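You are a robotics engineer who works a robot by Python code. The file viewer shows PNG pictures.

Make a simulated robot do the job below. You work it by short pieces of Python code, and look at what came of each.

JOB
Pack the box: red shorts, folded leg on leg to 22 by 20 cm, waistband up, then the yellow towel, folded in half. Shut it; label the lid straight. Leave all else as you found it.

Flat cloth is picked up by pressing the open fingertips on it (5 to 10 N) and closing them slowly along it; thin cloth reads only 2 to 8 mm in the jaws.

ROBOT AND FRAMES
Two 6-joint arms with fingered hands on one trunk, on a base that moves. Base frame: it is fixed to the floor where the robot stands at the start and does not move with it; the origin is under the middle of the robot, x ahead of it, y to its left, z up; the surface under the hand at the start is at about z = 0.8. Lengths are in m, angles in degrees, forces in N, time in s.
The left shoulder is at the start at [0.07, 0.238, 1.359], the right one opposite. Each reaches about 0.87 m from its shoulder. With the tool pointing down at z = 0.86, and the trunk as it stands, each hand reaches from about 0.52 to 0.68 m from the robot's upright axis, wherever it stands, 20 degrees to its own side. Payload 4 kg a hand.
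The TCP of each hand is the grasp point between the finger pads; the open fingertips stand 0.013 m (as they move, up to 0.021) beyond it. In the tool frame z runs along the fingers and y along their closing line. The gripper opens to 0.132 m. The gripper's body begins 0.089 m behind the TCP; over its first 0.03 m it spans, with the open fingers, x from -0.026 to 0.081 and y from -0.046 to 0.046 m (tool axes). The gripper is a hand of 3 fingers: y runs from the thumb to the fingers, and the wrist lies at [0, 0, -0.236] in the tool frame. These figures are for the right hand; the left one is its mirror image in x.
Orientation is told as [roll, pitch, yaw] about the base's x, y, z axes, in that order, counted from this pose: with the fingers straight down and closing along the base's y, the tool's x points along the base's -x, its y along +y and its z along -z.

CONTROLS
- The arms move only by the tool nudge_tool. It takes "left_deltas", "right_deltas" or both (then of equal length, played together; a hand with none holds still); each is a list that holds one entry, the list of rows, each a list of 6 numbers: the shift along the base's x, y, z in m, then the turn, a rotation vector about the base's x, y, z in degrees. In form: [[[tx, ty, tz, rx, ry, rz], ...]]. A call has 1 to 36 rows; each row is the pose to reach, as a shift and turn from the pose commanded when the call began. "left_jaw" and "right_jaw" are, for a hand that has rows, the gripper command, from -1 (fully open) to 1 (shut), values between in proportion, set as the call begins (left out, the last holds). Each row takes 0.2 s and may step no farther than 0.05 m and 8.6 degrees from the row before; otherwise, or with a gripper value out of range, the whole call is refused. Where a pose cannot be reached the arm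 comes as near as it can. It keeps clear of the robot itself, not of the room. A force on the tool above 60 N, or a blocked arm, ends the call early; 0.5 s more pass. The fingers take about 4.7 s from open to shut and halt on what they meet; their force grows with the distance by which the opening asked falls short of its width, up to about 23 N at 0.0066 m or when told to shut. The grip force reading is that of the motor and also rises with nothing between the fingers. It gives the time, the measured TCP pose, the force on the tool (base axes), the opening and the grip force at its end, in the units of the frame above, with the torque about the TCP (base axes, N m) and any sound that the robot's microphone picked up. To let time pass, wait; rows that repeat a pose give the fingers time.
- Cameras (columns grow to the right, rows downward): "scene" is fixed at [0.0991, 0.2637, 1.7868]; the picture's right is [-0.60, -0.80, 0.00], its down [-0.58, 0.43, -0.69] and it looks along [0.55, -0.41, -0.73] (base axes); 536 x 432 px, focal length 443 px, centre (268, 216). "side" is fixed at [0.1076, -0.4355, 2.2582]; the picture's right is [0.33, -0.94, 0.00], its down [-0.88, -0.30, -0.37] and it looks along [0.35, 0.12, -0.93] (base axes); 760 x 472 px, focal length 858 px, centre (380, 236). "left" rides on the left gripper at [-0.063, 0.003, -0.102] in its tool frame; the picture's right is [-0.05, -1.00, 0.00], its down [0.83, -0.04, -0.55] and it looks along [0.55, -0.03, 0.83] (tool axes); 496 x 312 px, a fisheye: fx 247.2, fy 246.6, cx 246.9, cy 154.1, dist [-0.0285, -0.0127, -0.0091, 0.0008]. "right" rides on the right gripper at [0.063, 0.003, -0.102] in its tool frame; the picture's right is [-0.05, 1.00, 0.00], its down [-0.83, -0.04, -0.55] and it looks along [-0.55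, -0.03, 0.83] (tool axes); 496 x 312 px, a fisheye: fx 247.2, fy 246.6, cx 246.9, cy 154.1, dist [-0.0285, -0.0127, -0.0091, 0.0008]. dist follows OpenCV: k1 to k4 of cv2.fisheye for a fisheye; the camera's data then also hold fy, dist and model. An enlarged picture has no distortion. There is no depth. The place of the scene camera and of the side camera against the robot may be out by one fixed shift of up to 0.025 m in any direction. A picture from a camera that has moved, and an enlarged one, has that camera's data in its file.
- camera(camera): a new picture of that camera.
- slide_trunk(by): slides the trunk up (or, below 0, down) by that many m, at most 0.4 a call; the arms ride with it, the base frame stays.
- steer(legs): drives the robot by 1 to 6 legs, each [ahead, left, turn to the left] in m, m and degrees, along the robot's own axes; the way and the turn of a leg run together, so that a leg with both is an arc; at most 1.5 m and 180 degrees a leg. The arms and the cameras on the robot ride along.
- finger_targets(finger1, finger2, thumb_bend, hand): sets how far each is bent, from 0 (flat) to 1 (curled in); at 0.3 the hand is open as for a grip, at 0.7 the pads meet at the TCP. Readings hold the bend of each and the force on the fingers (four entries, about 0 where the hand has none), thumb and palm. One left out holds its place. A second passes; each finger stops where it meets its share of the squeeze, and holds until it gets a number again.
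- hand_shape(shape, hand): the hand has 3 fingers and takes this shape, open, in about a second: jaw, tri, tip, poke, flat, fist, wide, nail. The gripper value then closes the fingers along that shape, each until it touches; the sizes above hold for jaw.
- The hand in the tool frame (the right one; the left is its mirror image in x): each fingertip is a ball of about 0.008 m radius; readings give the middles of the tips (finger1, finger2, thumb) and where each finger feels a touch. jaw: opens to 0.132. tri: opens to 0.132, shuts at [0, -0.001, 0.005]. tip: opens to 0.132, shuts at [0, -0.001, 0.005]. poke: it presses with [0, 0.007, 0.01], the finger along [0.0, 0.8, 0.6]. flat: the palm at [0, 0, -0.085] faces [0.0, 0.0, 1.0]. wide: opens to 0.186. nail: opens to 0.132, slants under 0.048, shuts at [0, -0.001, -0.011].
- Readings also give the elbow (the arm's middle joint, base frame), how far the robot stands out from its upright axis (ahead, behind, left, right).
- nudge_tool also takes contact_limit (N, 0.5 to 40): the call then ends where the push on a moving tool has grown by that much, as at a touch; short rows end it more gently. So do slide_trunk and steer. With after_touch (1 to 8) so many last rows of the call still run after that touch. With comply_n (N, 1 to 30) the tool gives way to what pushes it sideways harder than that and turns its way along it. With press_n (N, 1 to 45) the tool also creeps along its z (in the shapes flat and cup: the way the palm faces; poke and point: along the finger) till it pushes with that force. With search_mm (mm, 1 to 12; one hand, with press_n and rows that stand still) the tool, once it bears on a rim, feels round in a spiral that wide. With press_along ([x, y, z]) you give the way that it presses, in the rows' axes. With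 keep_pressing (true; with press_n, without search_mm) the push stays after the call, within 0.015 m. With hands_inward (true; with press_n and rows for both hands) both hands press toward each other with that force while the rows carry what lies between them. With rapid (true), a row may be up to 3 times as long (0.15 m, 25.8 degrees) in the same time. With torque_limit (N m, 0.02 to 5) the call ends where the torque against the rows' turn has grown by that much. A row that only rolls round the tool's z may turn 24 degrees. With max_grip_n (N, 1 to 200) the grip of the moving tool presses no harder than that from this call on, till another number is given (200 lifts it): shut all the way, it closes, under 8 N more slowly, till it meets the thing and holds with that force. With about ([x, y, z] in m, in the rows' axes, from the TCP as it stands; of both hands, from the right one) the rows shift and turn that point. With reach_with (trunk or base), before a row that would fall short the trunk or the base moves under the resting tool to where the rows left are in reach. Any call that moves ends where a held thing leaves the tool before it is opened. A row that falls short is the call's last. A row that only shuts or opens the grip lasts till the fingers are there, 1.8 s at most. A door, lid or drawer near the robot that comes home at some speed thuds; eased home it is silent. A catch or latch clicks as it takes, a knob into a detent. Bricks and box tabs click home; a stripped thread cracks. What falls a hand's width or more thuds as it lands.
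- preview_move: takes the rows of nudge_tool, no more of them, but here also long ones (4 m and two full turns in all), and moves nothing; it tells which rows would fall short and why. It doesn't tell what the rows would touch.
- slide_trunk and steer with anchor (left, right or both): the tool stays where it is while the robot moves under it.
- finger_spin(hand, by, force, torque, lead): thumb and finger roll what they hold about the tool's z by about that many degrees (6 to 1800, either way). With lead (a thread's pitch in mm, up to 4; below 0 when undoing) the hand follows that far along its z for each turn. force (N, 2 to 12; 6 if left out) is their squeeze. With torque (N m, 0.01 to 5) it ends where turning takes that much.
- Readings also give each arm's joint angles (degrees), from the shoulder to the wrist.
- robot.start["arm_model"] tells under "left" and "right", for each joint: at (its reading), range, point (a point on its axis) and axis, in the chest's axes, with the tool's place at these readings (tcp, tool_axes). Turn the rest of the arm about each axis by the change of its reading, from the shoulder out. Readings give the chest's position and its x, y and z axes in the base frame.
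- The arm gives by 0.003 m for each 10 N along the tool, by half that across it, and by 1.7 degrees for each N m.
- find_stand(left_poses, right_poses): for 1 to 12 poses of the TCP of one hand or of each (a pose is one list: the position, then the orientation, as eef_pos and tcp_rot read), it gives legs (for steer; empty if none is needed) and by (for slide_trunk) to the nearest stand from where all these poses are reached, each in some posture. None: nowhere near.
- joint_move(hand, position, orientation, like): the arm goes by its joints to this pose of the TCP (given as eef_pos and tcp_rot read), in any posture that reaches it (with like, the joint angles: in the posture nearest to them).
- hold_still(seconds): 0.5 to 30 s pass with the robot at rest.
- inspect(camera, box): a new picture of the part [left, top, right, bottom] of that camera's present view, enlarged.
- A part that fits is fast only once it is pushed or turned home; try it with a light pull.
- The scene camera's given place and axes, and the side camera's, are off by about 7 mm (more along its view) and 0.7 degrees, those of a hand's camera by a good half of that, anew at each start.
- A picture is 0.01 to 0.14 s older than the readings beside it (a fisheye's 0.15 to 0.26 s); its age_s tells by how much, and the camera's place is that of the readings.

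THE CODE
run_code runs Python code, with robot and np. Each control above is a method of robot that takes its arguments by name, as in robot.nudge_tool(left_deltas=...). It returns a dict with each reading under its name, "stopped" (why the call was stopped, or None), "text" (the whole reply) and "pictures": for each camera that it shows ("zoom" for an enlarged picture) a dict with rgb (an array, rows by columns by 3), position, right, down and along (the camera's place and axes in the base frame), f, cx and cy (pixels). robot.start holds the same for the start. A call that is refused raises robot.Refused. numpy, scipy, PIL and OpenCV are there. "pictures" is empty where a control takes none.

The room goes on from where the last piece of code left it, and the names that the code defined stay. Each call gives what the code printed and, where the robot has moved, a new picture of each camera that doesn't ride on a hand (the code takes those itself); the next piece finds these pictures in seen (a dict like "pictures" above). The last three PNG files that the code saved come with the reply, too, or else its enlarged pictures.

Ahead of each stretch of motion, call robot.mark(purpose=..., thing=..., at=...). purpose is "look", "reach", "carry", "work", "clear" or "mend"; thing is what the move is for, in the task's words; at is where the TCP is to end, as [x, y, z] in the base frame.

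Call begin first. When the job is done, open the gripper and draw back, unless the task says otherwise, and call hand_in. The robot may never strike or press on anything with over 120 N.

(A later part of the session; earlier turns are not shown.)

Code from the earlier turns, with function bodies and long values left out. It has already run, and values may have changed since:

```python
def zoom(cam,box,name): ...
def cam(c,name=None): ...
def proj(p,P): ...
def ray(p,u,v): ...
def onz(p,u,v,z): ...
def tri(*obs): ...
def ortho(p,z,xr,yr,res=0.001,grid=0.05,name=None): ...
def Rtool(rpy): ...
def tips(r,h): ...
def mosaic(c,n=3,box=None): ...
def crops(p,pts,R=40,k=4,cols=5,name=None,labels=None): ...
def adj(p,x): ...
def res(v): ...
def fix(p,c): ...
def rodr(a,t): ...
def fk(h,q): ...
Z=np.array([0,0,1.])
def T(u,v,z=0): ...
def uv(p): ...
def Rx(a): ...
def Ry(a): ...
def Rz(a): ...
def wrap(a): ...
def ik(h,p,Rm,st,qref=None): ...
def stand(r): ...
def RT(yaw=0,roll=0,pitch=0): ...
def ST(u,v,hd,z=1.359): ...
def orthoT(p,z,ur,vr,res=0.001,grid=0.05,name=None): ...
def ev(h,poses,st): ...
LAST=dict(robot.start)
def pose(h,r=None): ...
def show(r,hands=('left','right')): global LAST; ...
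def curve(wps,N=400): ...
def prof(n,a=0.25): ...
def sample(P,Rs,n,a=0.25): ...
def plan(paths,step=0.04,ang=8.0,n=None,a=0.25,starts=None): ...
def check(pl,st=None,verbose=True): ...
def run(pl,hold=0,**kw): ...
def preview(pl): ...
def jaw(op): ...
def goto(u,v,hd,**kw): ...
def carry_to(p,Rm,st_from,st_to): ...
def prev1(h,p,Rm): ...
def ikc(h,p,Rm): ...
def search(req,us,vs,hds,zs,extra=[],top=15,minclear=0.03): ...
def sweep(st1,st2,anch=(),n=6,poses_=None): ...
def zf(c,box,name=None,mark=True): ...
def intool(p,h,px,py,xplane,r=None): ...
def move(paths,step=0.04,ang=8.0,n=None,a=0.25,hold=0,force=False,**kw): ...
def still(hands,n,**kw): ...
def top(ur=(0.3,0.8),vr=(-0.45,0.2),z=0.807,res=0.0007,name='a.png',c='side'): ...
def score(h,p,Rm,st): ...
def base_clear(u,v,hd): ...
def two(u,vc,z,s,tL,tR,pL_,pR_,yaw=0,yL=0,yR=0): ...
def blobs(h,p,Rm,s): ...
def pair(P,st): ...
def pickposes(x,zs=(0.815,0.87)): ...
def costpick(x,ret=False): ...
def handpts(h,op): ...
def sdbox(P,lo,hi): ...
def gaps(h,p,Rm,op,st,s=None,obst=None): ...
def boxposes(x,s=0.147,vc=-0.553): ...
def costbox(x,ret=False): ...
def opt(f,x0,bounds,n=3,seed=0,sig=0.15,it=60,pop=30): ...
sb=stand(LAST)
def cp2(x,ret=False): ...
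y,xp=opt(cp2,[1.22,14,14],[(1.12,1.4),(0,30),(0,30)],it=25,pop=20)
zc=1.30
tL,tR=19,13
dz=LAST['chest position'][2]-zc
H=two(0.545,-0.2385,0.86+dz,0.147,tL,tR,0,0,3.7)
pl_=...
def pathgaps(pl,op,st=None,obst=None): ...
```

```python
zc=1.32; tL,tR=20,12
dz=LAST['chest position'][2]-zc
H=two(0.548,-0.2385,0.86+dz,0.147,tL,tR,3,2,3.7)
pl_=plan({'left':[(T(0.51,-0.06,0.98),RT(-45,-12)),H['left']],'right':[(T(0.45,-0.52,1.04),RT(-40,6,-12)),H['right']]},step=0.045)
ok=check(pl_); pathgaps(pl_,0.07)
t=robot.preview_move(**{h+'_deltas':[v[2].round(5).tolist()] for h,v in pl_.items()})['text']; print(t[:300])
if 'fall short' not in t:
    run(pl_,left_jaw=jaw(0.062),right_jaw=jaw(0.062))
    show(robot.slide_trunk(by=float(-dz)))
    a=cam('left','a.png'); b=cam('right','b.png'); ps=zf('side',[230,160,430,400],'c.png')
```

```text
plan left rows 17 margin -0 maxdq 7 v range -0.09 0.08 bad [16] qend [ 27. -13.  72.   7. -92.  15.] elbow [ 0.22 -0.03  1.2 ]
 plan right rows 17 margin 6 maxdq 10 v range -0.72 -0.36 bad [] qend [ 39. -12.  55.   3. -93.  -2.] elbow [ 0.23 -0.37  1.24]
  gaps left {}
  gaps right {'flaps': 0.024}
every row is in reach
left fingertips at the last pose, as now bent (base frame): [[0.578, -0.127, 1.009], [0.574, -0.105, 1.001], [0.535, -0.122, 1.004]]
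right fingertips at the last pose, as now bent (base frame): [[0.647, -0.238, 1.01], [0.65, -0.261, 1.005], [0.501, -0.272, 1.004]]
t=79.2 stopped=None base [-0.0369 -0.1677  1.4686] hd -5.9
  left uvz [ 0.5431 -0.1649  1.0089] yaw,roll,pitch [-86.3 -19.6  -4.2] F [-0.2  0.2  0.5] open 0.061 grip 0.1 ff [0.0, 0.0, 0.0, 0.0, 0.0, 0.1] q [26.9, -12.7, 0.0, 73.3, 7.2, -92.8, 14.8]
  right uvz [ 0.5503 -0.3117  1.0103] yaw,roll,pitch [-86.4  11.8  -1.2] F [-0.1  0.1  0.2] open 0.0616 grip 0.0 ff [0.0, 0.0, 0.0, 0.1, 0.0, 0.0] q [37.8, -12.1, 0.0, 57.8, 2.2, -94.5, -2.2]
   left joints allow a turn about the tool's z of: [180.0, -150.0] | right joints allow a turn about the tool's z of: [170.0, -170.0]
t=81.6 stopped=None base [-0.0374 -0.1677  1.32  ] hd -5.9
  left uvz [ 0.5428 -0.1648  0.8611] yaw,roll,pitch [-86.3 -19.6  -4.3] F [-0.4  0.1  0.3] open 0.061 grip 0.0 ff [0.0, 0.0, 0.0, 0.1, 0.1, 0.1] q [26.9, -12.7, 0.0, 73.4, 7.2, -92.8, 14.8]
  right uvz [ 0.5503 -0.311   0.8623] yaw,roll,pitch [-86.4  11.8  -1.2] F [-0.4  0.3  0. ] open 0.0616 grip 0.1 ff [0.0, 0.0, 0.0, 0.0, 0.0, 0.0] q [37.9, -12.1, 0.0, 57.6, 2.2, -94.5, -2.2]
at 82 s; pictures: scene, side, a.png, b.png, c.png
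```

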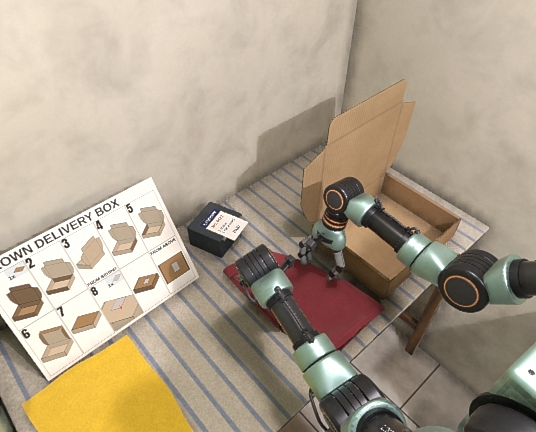

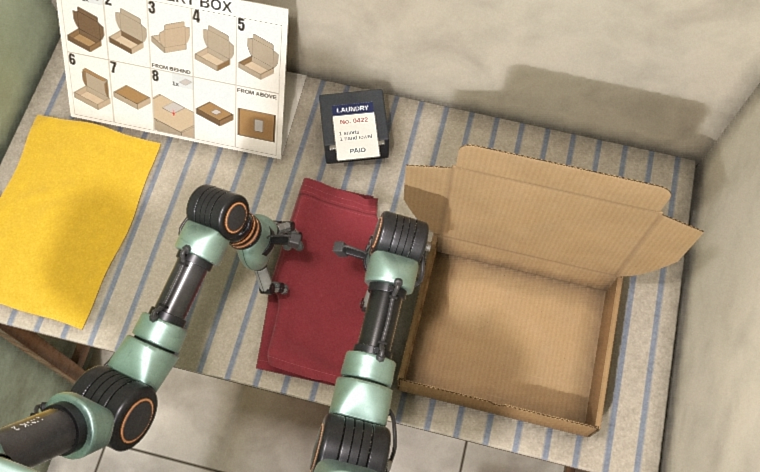

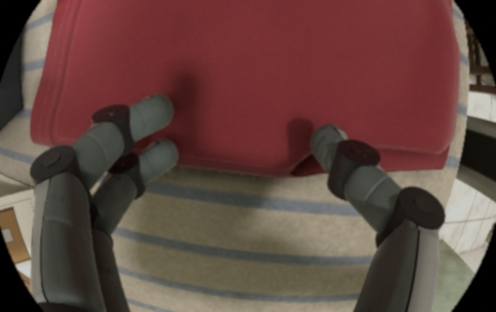

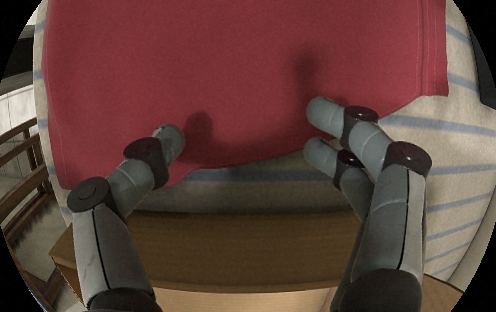

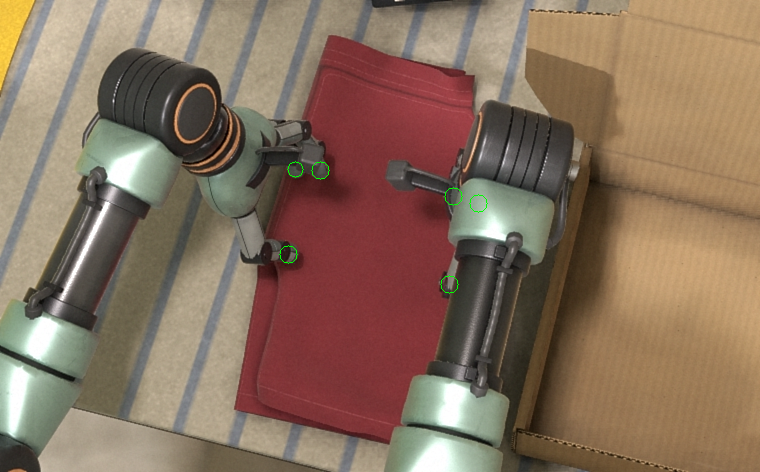

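```python
G=two(0.558,-0.2345,0.829,0.139,20,12,3,2,3.7)
move({h:[G[h]] for h in G},step=0.012,force=True)
still(('left','right'),6,press_n=8,press_along=[0,0,-1])
for h in('left','right'): print(h,uv(tips(LAST,h)).round(4).tolist())
a=cam('left','a.png'); b=cam('right','b.png')
```

```text
plan left rows 5 margin -0 maxdq 2 v range -0.09 -0.02 bad [0] qend [ 29. -11.  64.   9. -86.  14.] elbow [ 0.23 -0.02  1.06]
 plan right rows 5 margin 6 maxdq 4 v range -0.37 -0.35 bad [] qend [ 42. -12.  43.   4. -85.  -2.] elbow [ 0.24 -0.37  1.11]
t=83.1 stopped=None base [-0.0368 -0.1676  1.32  ] hd -5.9
  left uvz [ 0.5534 -0.1655  0.8281] yaw,roll,pitch [-85.9 -20.   -4.3] F [-0.6  0.4  0.4] open 0.061 grip 0.0 ff [0.0, 0.0, 0.0, 0.0, 0.1, 0.1] q [28.7, -11.4, 0.0, 64.9, 8.8, -85.9, 14.1]
  right uvz [ 0.563  -0.3044  0.8282] yaw,roll,pitch [-85.9  12.2  -1.3] F [-0.3  0.3  0.1] open 0.0616 grip 0.0 ff [0.0, 0.0, 0.1, 0.1, 0.0, 0.0] q [42.0, -11.7, 0.0, 44.4, 3.5, -85.2, -2.8]
   left joints allow a turn about the tool's z of: [180.0, -150.0] | right joints allow a turn about the tool's z of: [170.0, -170.0]
t=84.8 stopped=None base [-0.0396 -0.1674  1.3201] hd -5.9
  left uvz [ 0.5533 -0.1655  0.8186] yaw,roll,pitch [-86.  -20.   -4.6] F [-0.5  0.7  6.4] open 0.0617 grip 0.0 ff [0.0, 0.1, 0.0, 0.0, 0.0, 0.0] q [29.1, -11.1, 0.0, 62.4, 9.1, -83.7, 13.7]
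  right uvz [ 0.5627 -0.3041  0.819 ] yaw,roll,pitch [-85.9  12.1  -1.3] F [-1.2 -0.2  8.8] open 0.0614 grip 0.1 ff [0.0, 0.1, 0.1, 0.1, 0.1, 0.0] q [43.2, -11.4, 0.0, 40.4, 3.9, -82.5, -3.0]
   left joints allow a turn about the tool's z of: [180.0, -150.0] | right joints allow a turn about the tool's z of: [170.0, -170.0]
left [[0.5933, -0.1761, 0.8206], [0.592, -0.1527, 0.8114], [0.5142, -0.17, 0.8118]]
right [[0.6005, -0.2889, 0.8179], [0.602, -0.3114, 0.8138], [0.5224, -0.3061, 0.8137]]
at 85 s; pictures: scene, side, a.png, b.png
```

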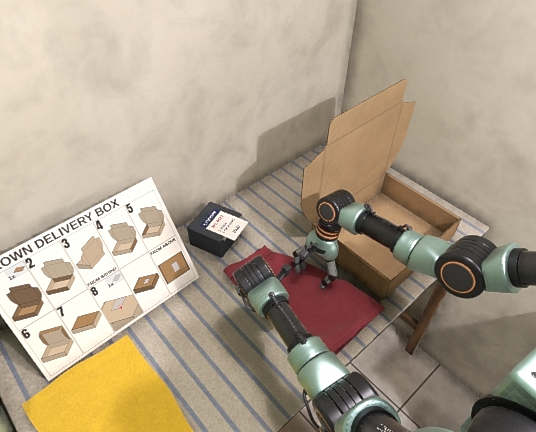

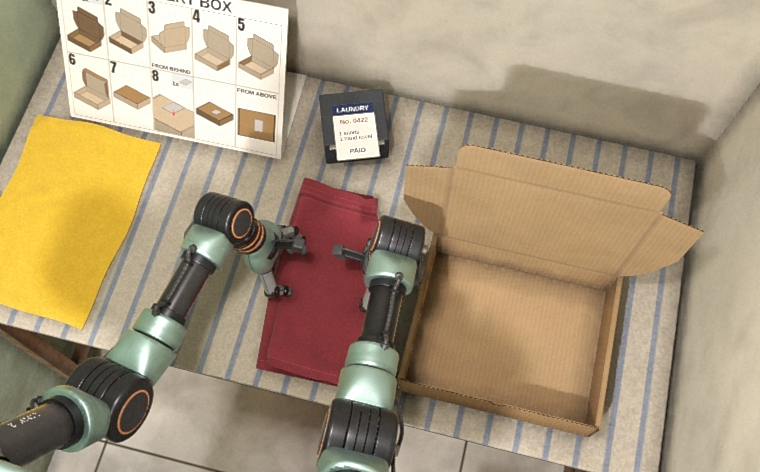

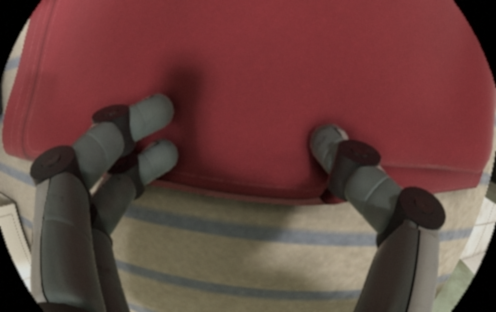

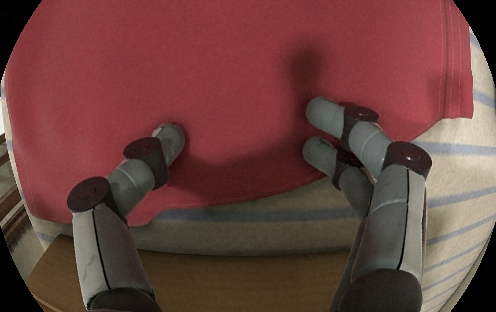

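```python
still(('left','right'),12,press_n=8,press_along=[0,0,-1],left_jaw=1,right_jaw=1)
for h in('left','right'): print(h,uv(tips(LAST,h)).round(4).tolist())
a=cam('left','a.png'); b=cam('right','b.png'); p=top(name='c.png')
```

```text
t=90.3 stopped=None base [-0.0393 -0.1675  1.3201] hd -5.9
  left uvz [ 0.5554 -0.1669  0.8174] yaw,roll,pitch [-85.9 -20.2  -5. ] F [ 1.8 -2.1  8.1] open 0.0067 grip 22.6 ff [0.1, 0.0, 0.0, 0.1, 0.1, 0.0] q [29.2, -11.1, 0.0, 62.0, 9.2, -82.9, 13.5]
  right uvz [ 0.5633 -0.3029  0.8161] yaw,roll,pitch [-85.8  12.3  -1.5] F [-0.3  1.9  8.2] open 0.0103 grip 23.0 ff [0.0, 0.0, 0.0, 0.0, 0.1, 0.1] q [43.3, -11.5, 0.0, 39.7, 4.0, -81.7, -3.1]
   left joints allow a turn about the tool's z of: [180.0, -150.0] | right joints allow a turn about the tool's z of: [170.0, -170.0]
left [[0.5614, -0.1795, 0.8161], [0.5757, -0.1551, 0.8124], [0.5496, -0.1674, 0.8151]]
right [[0.5625, -0.29, 0.8141], [0.5712, -0.3143, 0.813], [0.5507, -0.3033, 0.814]]
at 90 s; pictures: scene, side, a.png, b.png, c.png
```

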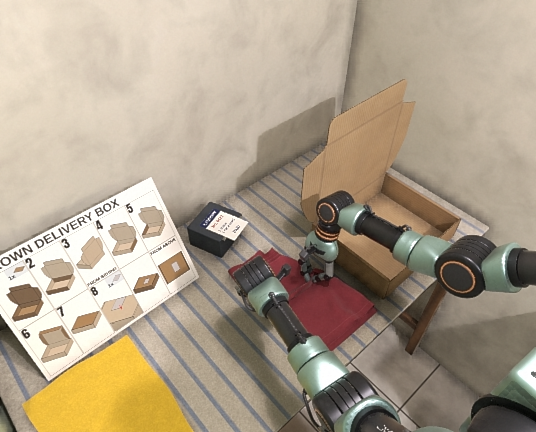

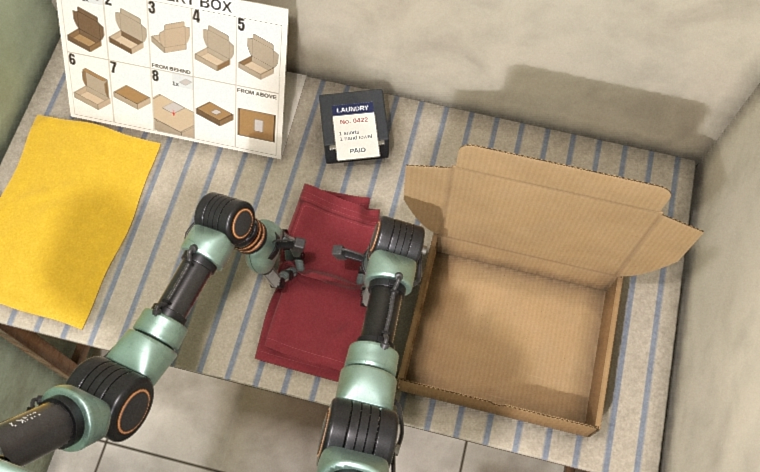

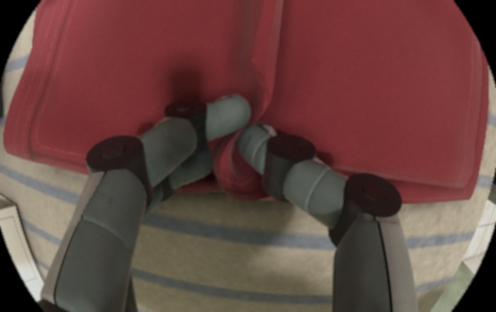

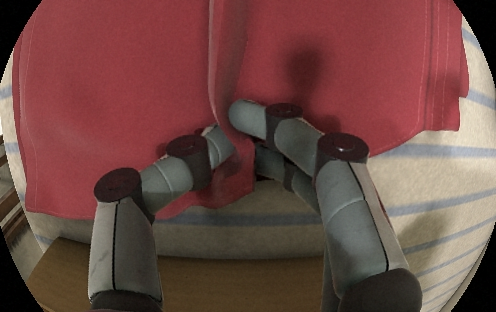

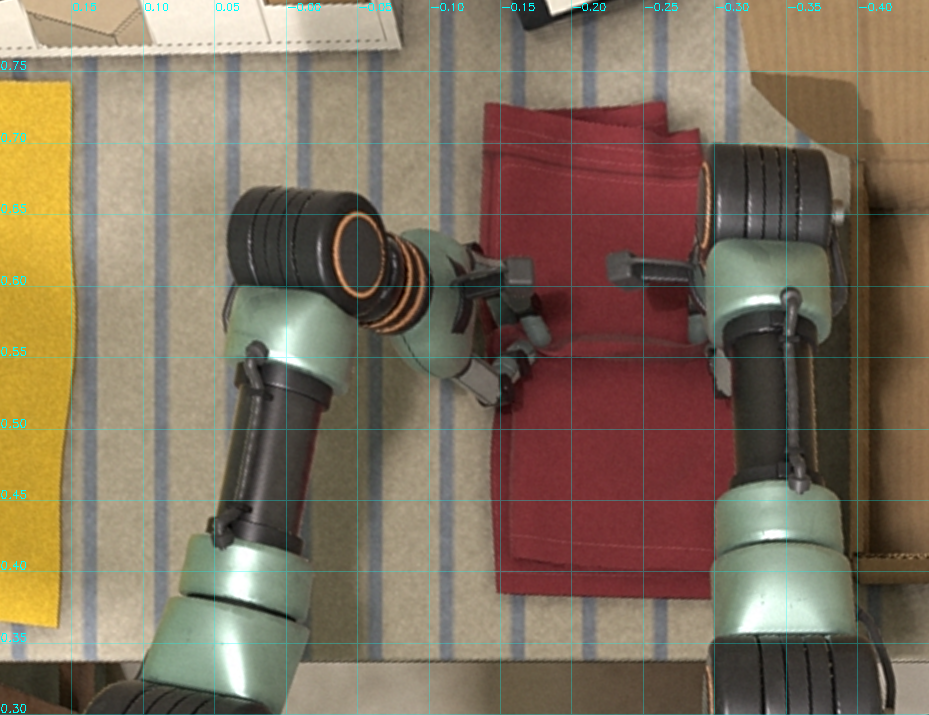

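```python
a=zoom('left',[170,80,330,220],'a.png'); b=zoom('right',[150,80,330,240],'b.png'); pc=zf('scene',[215,235,400,375],'c.png',mark=False)
```

```text
a.png (496, 496, 3) {'position': array([ 0.5675, -0.1422,  0.935 ]), 'right': array([-0.9784, -0.2016, -0.0448]), 'down': array([-0.2066,  0.9518,  0.2269]), 'along': array([-0.0031,  0.2312, -0.9729]), 'f': 710.5, 'cx': 237.5, 'cy': 261.3, 'age_s': 0.223}
b.png (496, 496, 3) {'position': array([ 0.5799, -0.2137,  0.9289]), 'right': array([0.9938, 0.1075, 0.0304]), 'down': array([ 0.089 , -0.9264,  0.366 ]), 'along': array([ 0.0675, -0.3609, -0.9301]), 'f': 615.5, 'cx': 268.9, 'cy': 229.9, 'age_s': 0.237}
at 90 s; pictures: a.png, b.png, c.png
```

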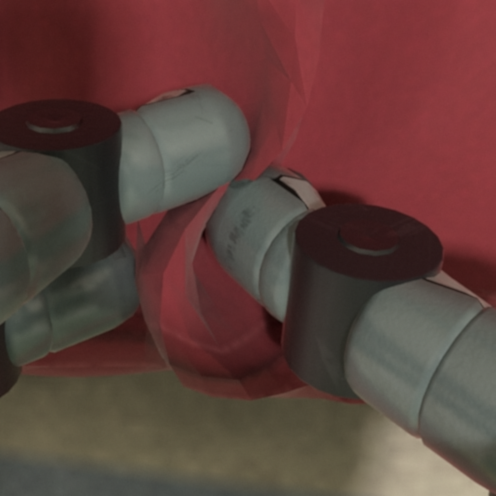

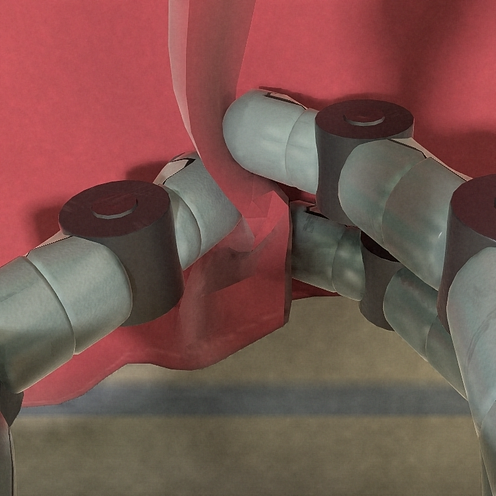

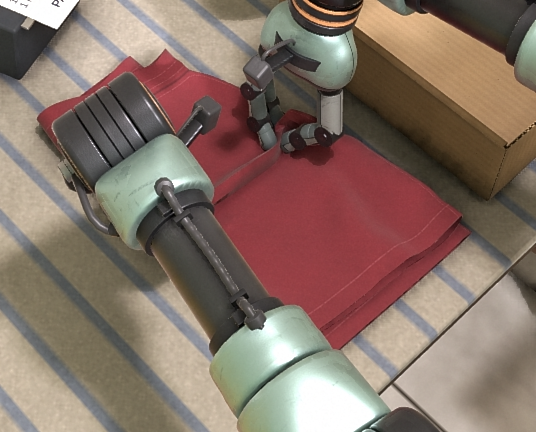

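```python
robot.mark(purpose='carry',thing='red shorts, into the box',at=T(0.485,-0.553,0.86).round(3).tolist())
move({h:[(pose(h)[0]+Z*0.042,pose(h)[1])] for h in('left','right')},step=0.012,force=True)
b=cam('right','b.png'); p=top(name='a.png'); pc=zf('scene',[215,235,400,375],'c.png',mark=False)
```

```text
plan left rows 5 margin 2 maxdq 2 v range -0.09 -0.02 bad [] qend [ 30. -12.  69.   8. -90.  15.] elbow [ 0.23 -0.02  1.06]
 plan right rows 5 margin 7 maxdq 3 v range -0.37 -0.35 bad [] qend [ 42. -12.  49.   3. -90.  -2.] elbow [ 0.24 -0.37  1.11]
t=91.9 stopped=None base [-0.037  -0.1678  1.32  ] hd -5.9
  left uvz [ 0.5529 -0.1665  0.8542] yaw,roll,pitch [-85.9 -20.1  -4.3] F [-0.4 -2.4 -0.3] open 0.0023 grip 22.9 ff [0.1, 0.0, 0.0, 0.0, 0.0, 0.1] q [28.7, -12.0, 0.0, 69.4, 8.3, -90.4, 15.1]
  right uvz [ 0.5621 -0.3037  0.8541] yaw,roll,pitch [-85.9  12.2  -1.3] F [-0.1  2.5 -0.3] open 0.0078 grip 22.8 ff [0.0, 0.0, 0.0, 0.1, 0.1, 0.0] q [41.0, -12.2, 0.0, 50.9, 3.0, -90.6, -2.3]
   left joints allow a turn about the tool's z of: [180.0, -150.0] | right joints allow a turn about the tool's z of: [170.0, -170.0]
at 92 s; pictures: scene, side, b.png, a.png, c.png
```

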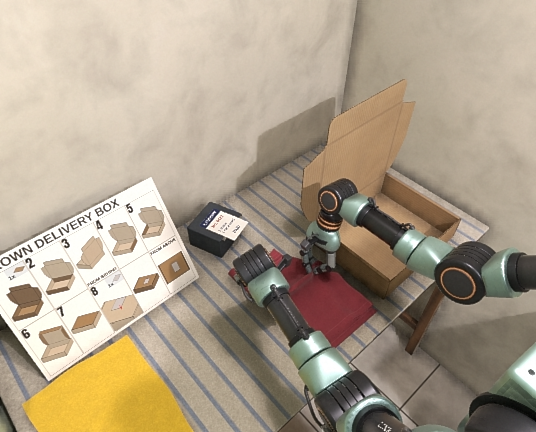

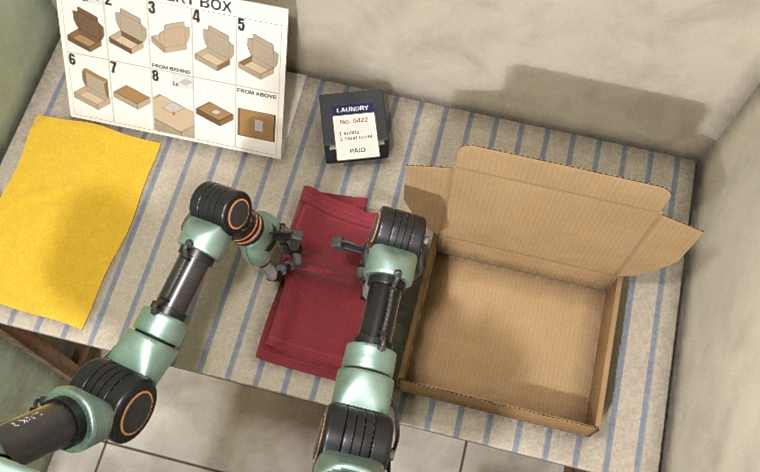

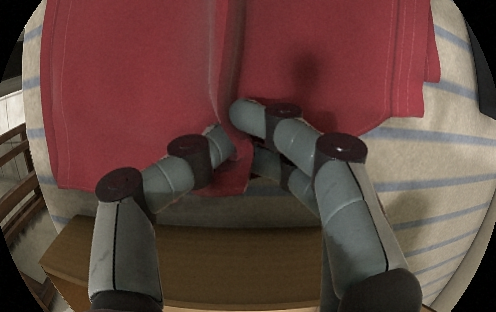

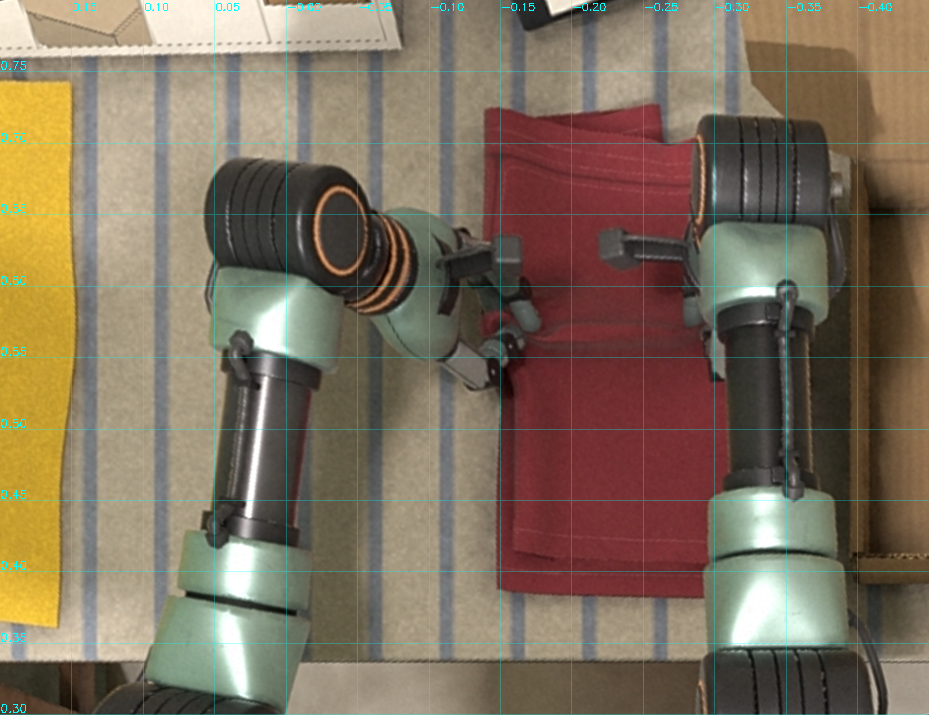

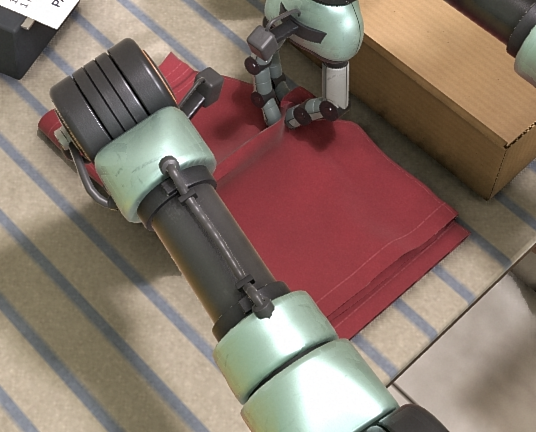

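```python
robot.mark(purpose='mend',thing='red shorts, lower half missed by the pinch',at=T(0.56,-0.315,0.817).round(3).tolist())
print('lower hem corner',uv(onz(pc,470,233,0.806)))
RR=lambda t,pi=2,yaw=3.7: Rz(yaw)@RT(-90,t,-pi)
pl_=plan({'right':[(T(0.562,-0.282,0.845),RR(17)),(T(0.562,-0.274,0.829),RR(19))]},step=0.012); check(pl_)
t=robot.preview_move(right_deltas=[pl_['right'][2].round(5).tolist()])['text']; print(t[:200])
if 'fall short' not in t:
    run(pl_)
    still(('right',),7,right_jaw=jaw(0.055))
    move({'right':[(T(0.562,-0.278,0.85),RR(18)),(T(0.562,-0.305,0.852),RR(14))]},step=0.014,force=True)
    b=cam('right','b.png'); a=zoom('right',[120,60,380,260],'a.png'); pc=zf('scene',[215,235,400,375],'c.png',mark=False)
```

```text
lower hem corner [ 0.382  -0.3579  0.806 ]
 plan right rows 5 margin 6 maxdq 3 v range -0.37 -0.35 bad [] qend [ 43. -12.  40.  11. -83.  -3.] elbow [ 0.25 -0.37  1.11]
every row is in reach
right fingertips at the last pose, as now bent (base frame): [[0.583, -0.211, 0.828], [0.591, -0.234, 0.823], [0.572, -0.226, 0.828]]
t=93.2 stopped=None base [-0.037  -0.1678  1.32  ] hd -5.9
  right uvz [ 0.5629 -0.2744  0.8293] yaw,roll,pitch [-86.1  19.   -0.4] F [-0.3  0.   0.5] open 0.0074 grip 23.3 ff [0.0, 0.0, 0.1, 0.0, 0.1, 0.0] q [43.7, -11.7, 0.0, 40.3, 10.6, -83.4, -3.1]
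   right joints allow a turn about the tool's z of: [170.0, -170.0]
t=95.9 stopped=None base [-0.037  -0.1677  1.32  ] hd -5.9
  right uvz [ 0.5627 -0.2744  0.8292] yaw,roll,pitch [-86.1  19.   -0.4] F [-0.2  0.6  0.6] open 0.0555 grip 0.0 ff [0.1, 0.1, 0.0, 0.1, 0.1, 0.0] q [43.6, -11.7, 0.0, 40.5, 10.6, -83.5, -3.2]
   right joints allow a turn about the tool's z of: [170.0, -170.0]
 plan right rows 6 margin 7 maxdq 4 v range -0.37 -0.35 bad [] qend [ 42. -11.  49.   6. -90.  -3.] elbow [ 0.24 -0.37  1.1 ]
t=97.6 stopped=None base [-0.0369 -0.1678  1.32  ] hd -5.9
  right uvz [ 0.5618 -0.3057  0.8517] yaw,roll,pitch [-86.1  14.4  -1.2] F [-0.4  0.3  0.1] open 0.0545 grip 0.0 ff [0.1, 0.0, 0.1, 0.1, 0.0, 0.0] q [41.0, -11.1, 0.0, 50.4, 6.0, -90.2, -2.7]
   right joints allow a turn about the tool's z of: [170.0, -170.0]
a.png (496, 496, 3) {'position': array([ 0.5799, -0.2205,  0.9658]), 'right': array([0.9945, 0.1018, 0.0247]), 'down': array([ 0.088 , -0.9391,  0.3321]), 'along': array([ 0.057 , -0.3281, -0.9429]), 'f': 386.9, 'cx': 240.3, 'cy': 234.8, 'age_s': 0.243}
at 98 s; pictures: scene, side, b.png, a.png, c.png
```

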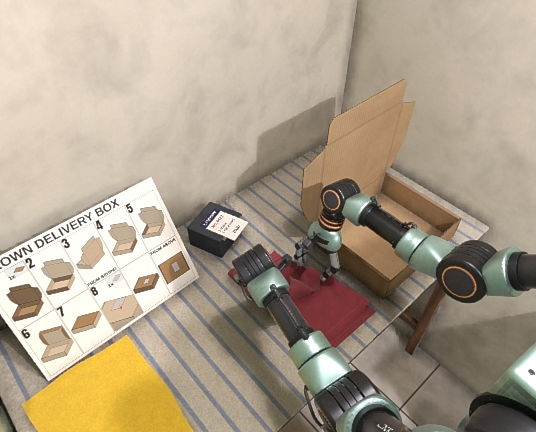

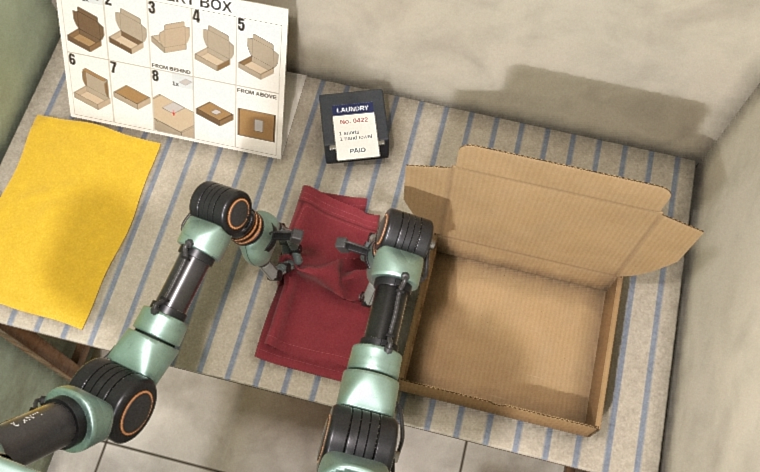

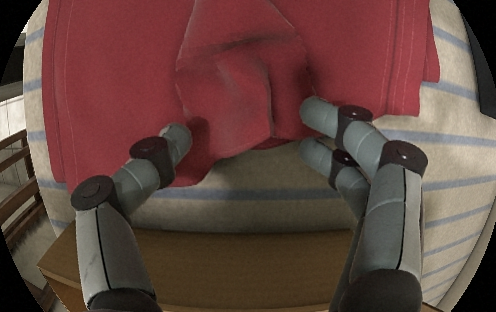

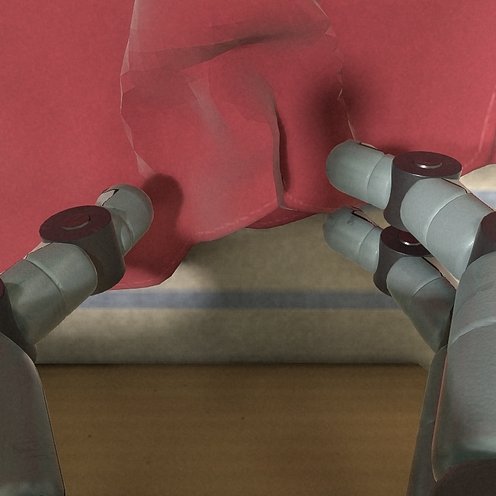

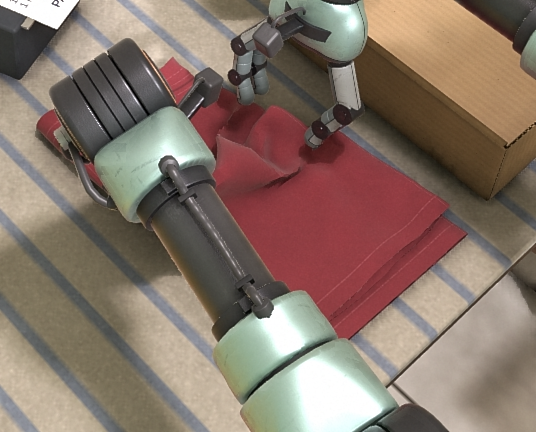

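```python
for px in[(245,228),(270,226),(310,214),(140,288),(170,275),(192,245)]: print(px,uv(onz(a,*px,0.806)),uv(onz(a,*px,0.815)))
pc=zf('scene',[275,245,345,300],'c.png',mark=True)
ps=zf('side',[330,230,420,330],'b.png',mark=True)
a2=zoom('right',[190,100,320,190],'a.png')
```

```text
(245, 228) [ 0.5653 -0.3233  0.806 ] [ 0.5649 -0.3203  0.815 ]
(270, 226) [ 0.5761 -0.3223  0.806 ] [ 0.5751 -0.3194  0.815 ]
(310, 214) [ 0.5932 -0.3167  0.806 ] [ 0.5913 -0.3141  0.815 ]
(140, 288) [ 0.5178 -0.3525  0.806 ] [ 0.5201 -0.3479  0.815 ]
(170, 275) [ 0.5317 -0.3459  0.806 ] [ 0.5332 -0.3416  0.815 ]
(192, 245) [ 0.542  -0.3313  0.806 ] [ 0.543  -0.3279  0.815 ]
a.png (496, 496, 3) {'position': array([ 0.5799, -0.2205,  0.9658]), 'right': array([0.9945, 0.1018, 0.0247]), 'down': array([ 0.088 , -0.9391,  0.3321]), 'along': array([ 0.057 , -0.3281, -0.9429]), 'f': 901.6, 'cx': 215.3, 'cy': 283.6, 'age_s': 0.243}
at 98 s; pictures: c.png, b.png, a.png
```

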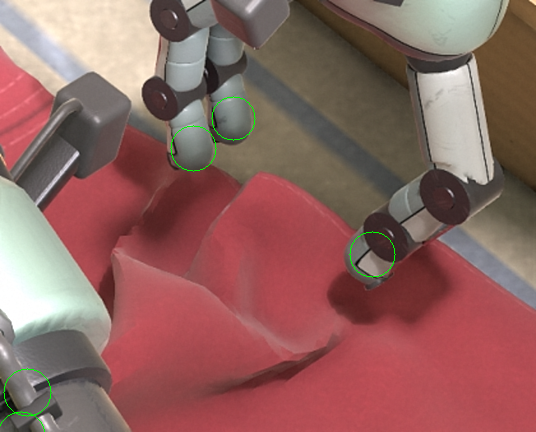

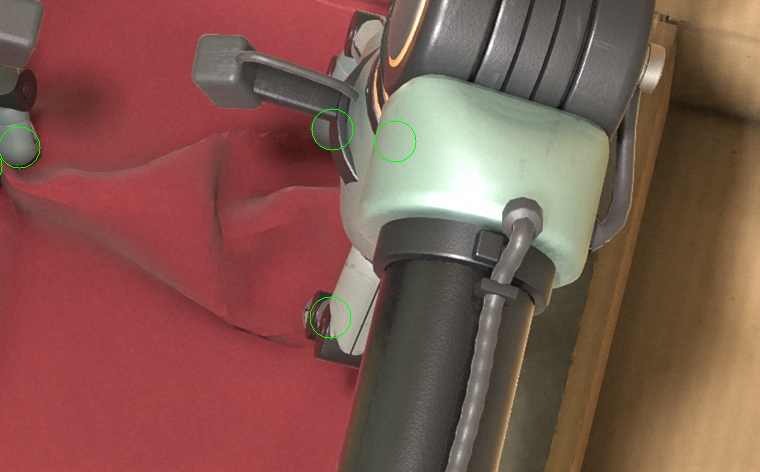

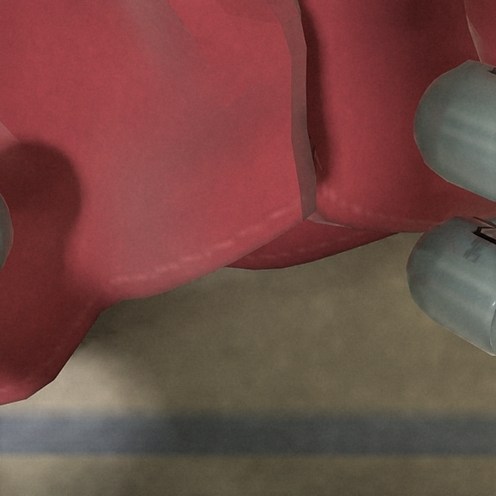

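```python
print(LAST['left_fingertips'],LAST['left_bend'],uv(tips(LAST,'left')))
X,e=tri((pc,262,174),(a2,303,220)); print('top arch peak',uv(X),e)
al=cam('left','a.png'); al2=zoom('left',[150,80,350,240],'b.png'); ps=zf('side',[240,180,380,380],'c.png',mark=False)
```

```text
[[-0.0124, 0.0059, 0.0074], [0.0118, 0.0168, 0.0034], [-0.0003, -0.0036, 0.0036]] [0.7, 0.66, 0.7] [[ 0.5603 -0.1795  0.8516]
 [ 0.5698 -0.1547  0.8476]
 [ 0.55   -0.1675  0.8505]]
top arch peak [ 0.574  -0.3024  0.8472] [0.00027723554354186573, 0.0002772355435418457]
b.png (496, 496, 3) {'position': array([ 0.5667, -0.1416,  0.9717]), 'right': array([-0.9788, -0.202 , -0.0337]), 'down': array([-0.2042,  0.9512,  0.2312]), 'along': array([-0.0146,  0.2332, -0.9723]), 'f': 546.9, 'cx': 239.0, 'cy': 231.8, 'age_s': 0.229}
at 98 s; pictures: a.png, b.png, c.png
```

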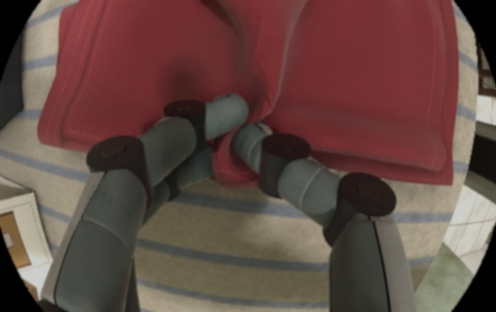

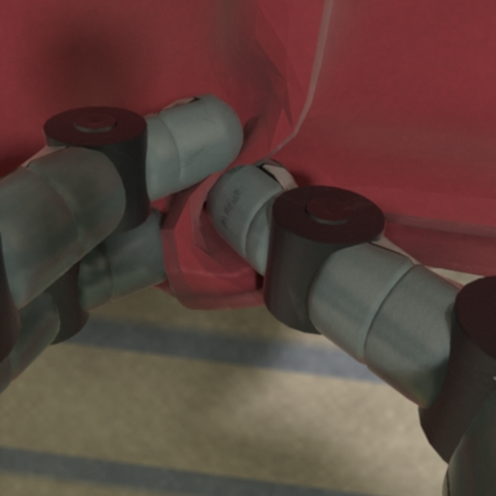

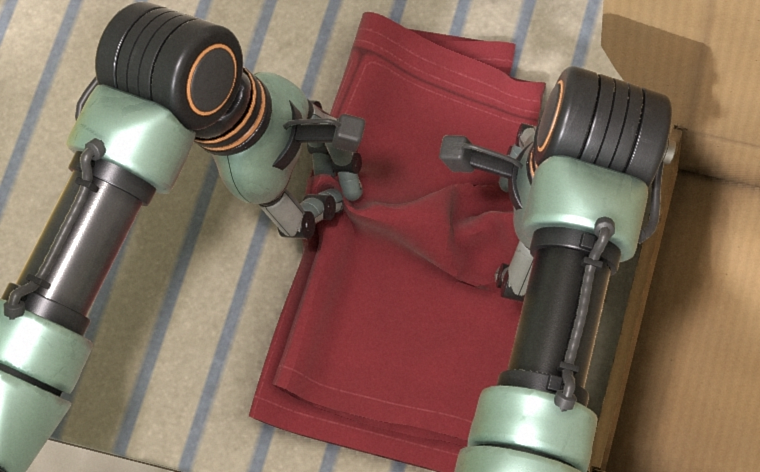

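```python
Rr=RR(12,2,10)
move({'right':[(T(0.566,-0.335,0.856),Rr),(T(0.568,-0.346,0.848),Rr)]},step=0.02,force=True)
move({'right':[(T(0.568,-0.346,0.836),Rr)]},n=6,right_jaw=jaw(0.012),force=True)
a2=zoom('right',[130,30,370,220],'a.png')
move({'right':[(T(0.567,-0.32,0.831),Rr),(T(0.566,-0.305,0.829),Rr)]},step=0.012,force=True)
a3=zoom('right',[130,50,370,240],'b.png'); pc=zf('scene',[275,245,345,300],'c.png',mark=False)
```

```text
plan right rows 3 margin 11 maxdq 4 v range -0.40 -0.37 bad [] qend [ 45.  -7.  44.   7. -89. -11.] elbow [ 0.25 -0.4   1.12]
t=99.2 stopped=None base [-0.0369 -0.1678  1.32  ] hd -5.9
  right uvz [ 0.5676 -0.3444  0.8485] yaw,roll,pitch [-80.   12.3   0.1] F [-0.4  0.4 -0.2] open 0.0545 grip 0.1 ff [0.1, 0.1, 0.0, 0.0, 0.0, 0.0] q [44.0, -7.7, 0.0, 45.5, 6.7, -89.8, -10.7]
   right joints allow a turn about the tool's z of: [180.0, -160.0]
 plan right rows 6 margin 15 maxdq 1 v range -0.40 -0.39 bad [] qend [ 45.  -7.  41.   7. -87. -11.] elbow [ 0.26 -0.4   1.12]
t=101.7 stopped=None base [-0.0369 -0.1679  1.32  ] hd -5.9
  right uvz [ 0.5678 -0.3463  0.8351] yaw,roll,pitch [-80.   12.3   0.1] F [-0.1  0.1 -0.2] open 0.011 grip 0.0 ff [0.0, 0.0, 0.0, 0.1, 0.0, 0.1] q [44.7, -7.4, 0.0, 41.9, 7.0, -87.0, -11.2]
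   right joints allow a turn about the tool's z of: [180.0, -160.0]
a.png (496, 496, 3) {'position': array([ 0.5849, -0.2572,  0.9478]), 'right': array([0.9782, 0.2059, 0.0244]), 'down': array([ 0.1828, -0.9119,  0.3673]), 'along': array([ 0.098 , -0.3548, -0.9297]), 'f': 413.1, 'cx': 239.8, 'cy': 314.3, 'age_s': 0.218}
 plan right rows 5 margin 10 maxdq 1 v range -0.39 -0.35 bad [] qend [ 46. -11.  38.   4. -84.  -9.] elbow [ 0.26 -0.37  1.12]
t=103.2 stopped=None base [-0.037  -0.1679  1.32  ] hd -5.9
  right uvz [ 0.5666 -0.3046  0.8291] yaw,roll,pitch [-79.7  11.8   0.3] F [-0.2  0.3  0.3] open 0.011 grip 0.1 ff [0.1, 0.1, 0.0, 0.0, 0.0, 0.0] q [45.3, -11.5, 0.0, 38.8, 3.8, -84.3, -8.4]
   right joints allow a turn about the tool's z of: [180.0, -160.0]
b.png (496, 496, 3) {'position': array([ 0.5801, -0.2153,  0.9423]), 'right': array([0.9773, 0.2106, 0.0227]), 'down': array([ 0.1872, -0.9085,  0.3736]), 'along': array([ 0.0993, -0.3608, -0.9273]), 'f': 429.3, 'cx': 240.0, 'cy': 269.3, 'age_s': 0.241}
at 103 s; pictures: scene, side, a.png, b.png, c.png
```

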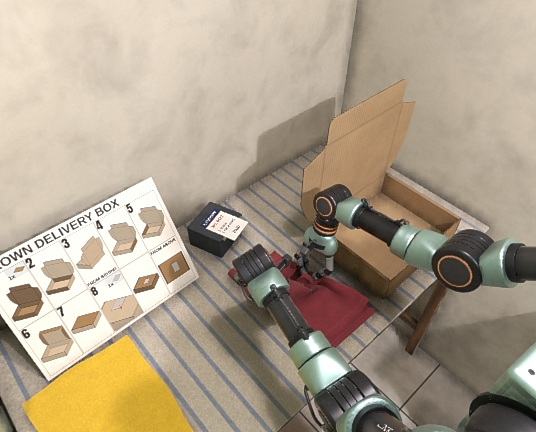

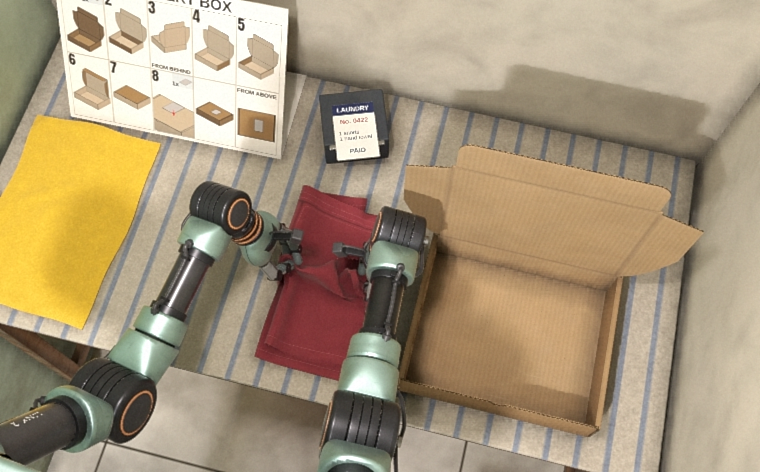

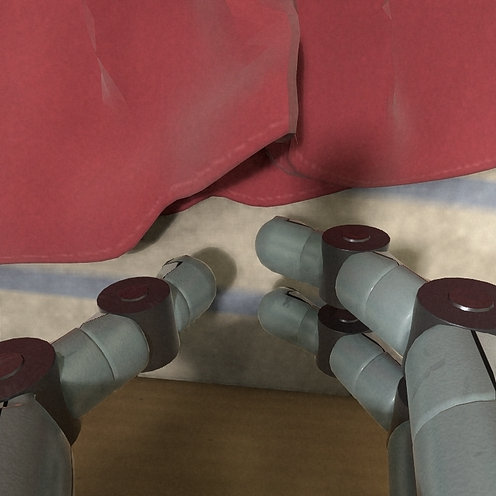

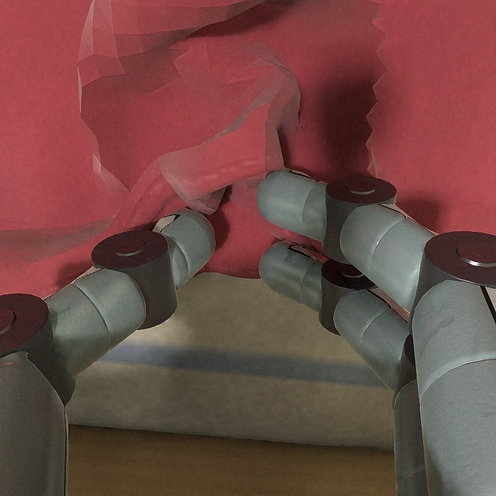

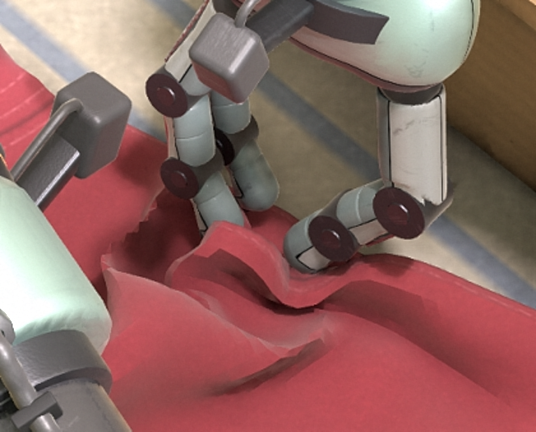

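```python
move({'right':[(T(0.565,-0.304,0.8245),Rr)]},n=5,right_jaw=jaw(0.036),force=True)
a2=zoom('right',[130,50,370,240],'a.png')
still(('right',),4,press_n=7,press_along=[0,0,-1])
print(uv(tips(LAST,'right')))
a3=zoom('right',[130,50,370,240],'b.png'); pc=zf('scene',[275,245,345,300],'c.png',mark=False)
```

```text
plan right rows 5 margin 10 maxdq 1 v range -0.37 -0.35 bad [] qend [ 46. -11.  37.   4. -83.  -9.] elbow [ 0.26 -0.37  1.12]
t=105.1 stopped=None base [-0.0369 -0.1678  1.32  ] hd -5.9
  right uvz [ 0.5645 -0.3043  0.8248] yaw,roll,pitch [-79.8  11.8   0.2] F [-0.5  0.3  0.3] open 0.0342 grip 0.0 ff [0.0, 0.0, 0.1, 0.0, 0.0, 0.0] q [44.8, -11.5, 0.0, 38.9, 3.7, -84.0, -8.5]
   right joints allow a turn about the tool's z of: [180.0, -160.0]
a.png (496, 496, 3) {'position': array([ 0.5777, -0.2149,  0.9373]), 'right': array([0.9773, 0.2107, 0.0224]), 'down': array([ 0.1873, -0.9085,  0.3735]), 'along': array([ 0.0989, -0.3608, -0.9274]), 'f': 429.3, 'cx': 240.0, 'cy': 269.3, 'age_s': 0.221}
t=106.4 stopped=None base [-0.0376 -0.1676  1.32  ] hd -5.9
  right uvz [ 0.5657 -0.3041  0.8181] yaw,roll,pitch [-79.7  11.9   0.1] F [-0.3  0.8  5.2] open 0.0353 grip 0.0 ff [0.1, 0.0, 0.1, 0.0, 0.0, 0.1] q [46.0, -11.3, 0.0, 35.6, 4.1, -81.7, -8.8]
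   right joints allow a turn about the tool's z of: [180.0, -160.0]
[[ 0.5898 -0.2871  0.8165]
 [ 0.5927 -0.3106  0.812 ]
 [ 0.5392 -0.3075  0.8128]]
b.png (496, 496, 3) {'position': array([ 0.5786, -0.2146,  0.9306]), 'right': array([0.9771, 0.2111, 0.0248]), 'down': array([ 0.1869, -0.9088,  0.373 ]), 'along': array([ 0.1013, -0.3598, -0.9275]), 'f': 429.3, 'cx': 240.0, 'cy': 269.3, 'age_s': 0.219}
at 106 s; pictures: scene, side, a.png, b.png, c.png
```

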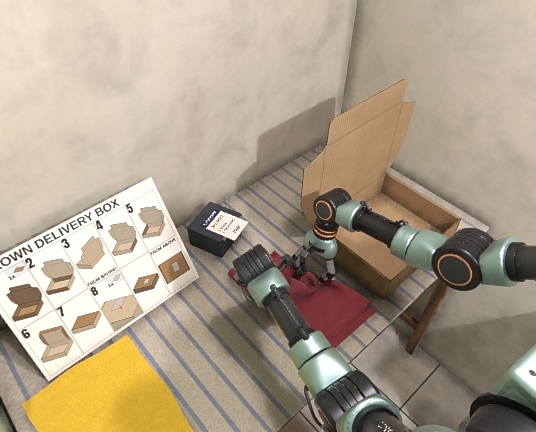

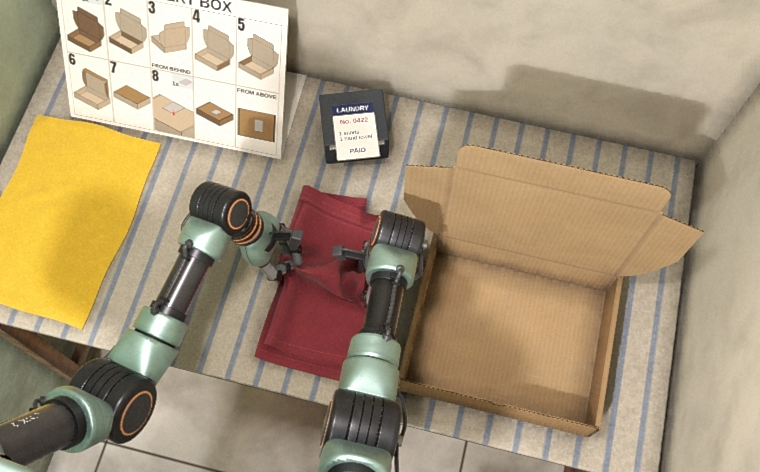

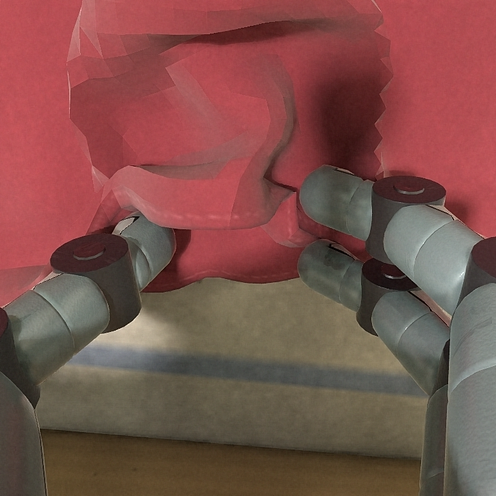

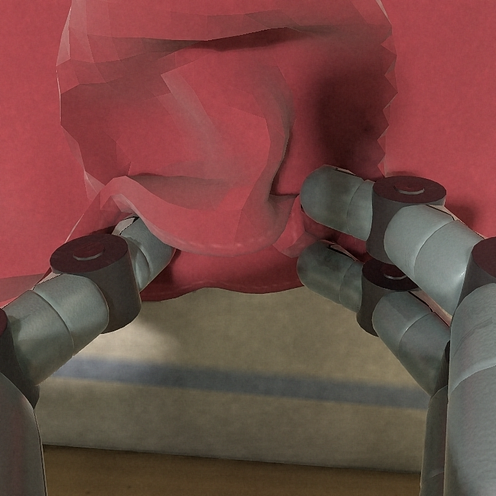

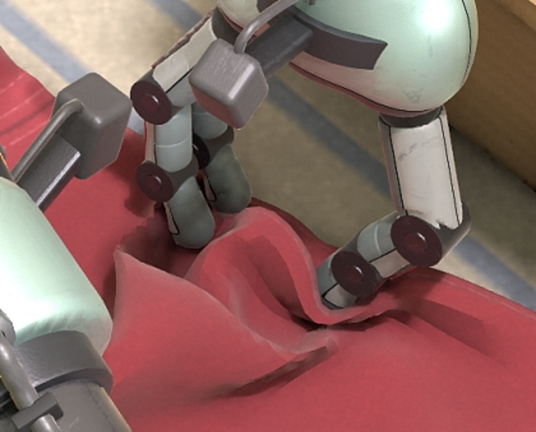

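```python
still(('right',),8,press_n=7,press_along=[0,0,-1],right_jaw=1)
print(uv(tips(LAST,'right')))
a3=zoom('right',[130,70,370,250],'b.png'); pc=zf('scene',[215,235,400,375],'c.png',mark=False); p=top()
```

```text
t=110.0 stopped=None base [-0.0377 -0.1672  1.32  ] hd -5.9
  right uvz [ 0.5669 -0.303   0.8169] yaw,roll,pitch [-79.8  12.1  -0.1] F [0.7 1.6 6.8] open 0.0061 grip 23.6 ff [0.1, 0.0, 0.0, 0.0, 0.0, 0.0] q [46.3, -11.3, 0.0, 34.7, 4.3, -80.9, -8.8]
   right joints allow a turn about the tool's z of: [180.0, -160.0]
[[ 0.5692 -0.2896  0.8138]
 [ 0.577  -0.313   0.8134]
 [ 0.5602 -0.3042  0.816 ]]
b.png (496, 496, 3) {'position': array([ 0.5794, -0.2138,  0.9294]), 'right': array([0.9772, 0.2105, 0.0279]), 'down': array([ 0.1854, -0.9101,  0.3705]), 'along': array([ 0.1034, -0.3569, -0.9285]), 'f': 435.0, 'cx': 240.1, 'cy': 234.0, 'age_s': 0.245}
at 110 s; pictures: scene, side, b.png, c.png, a.png
```

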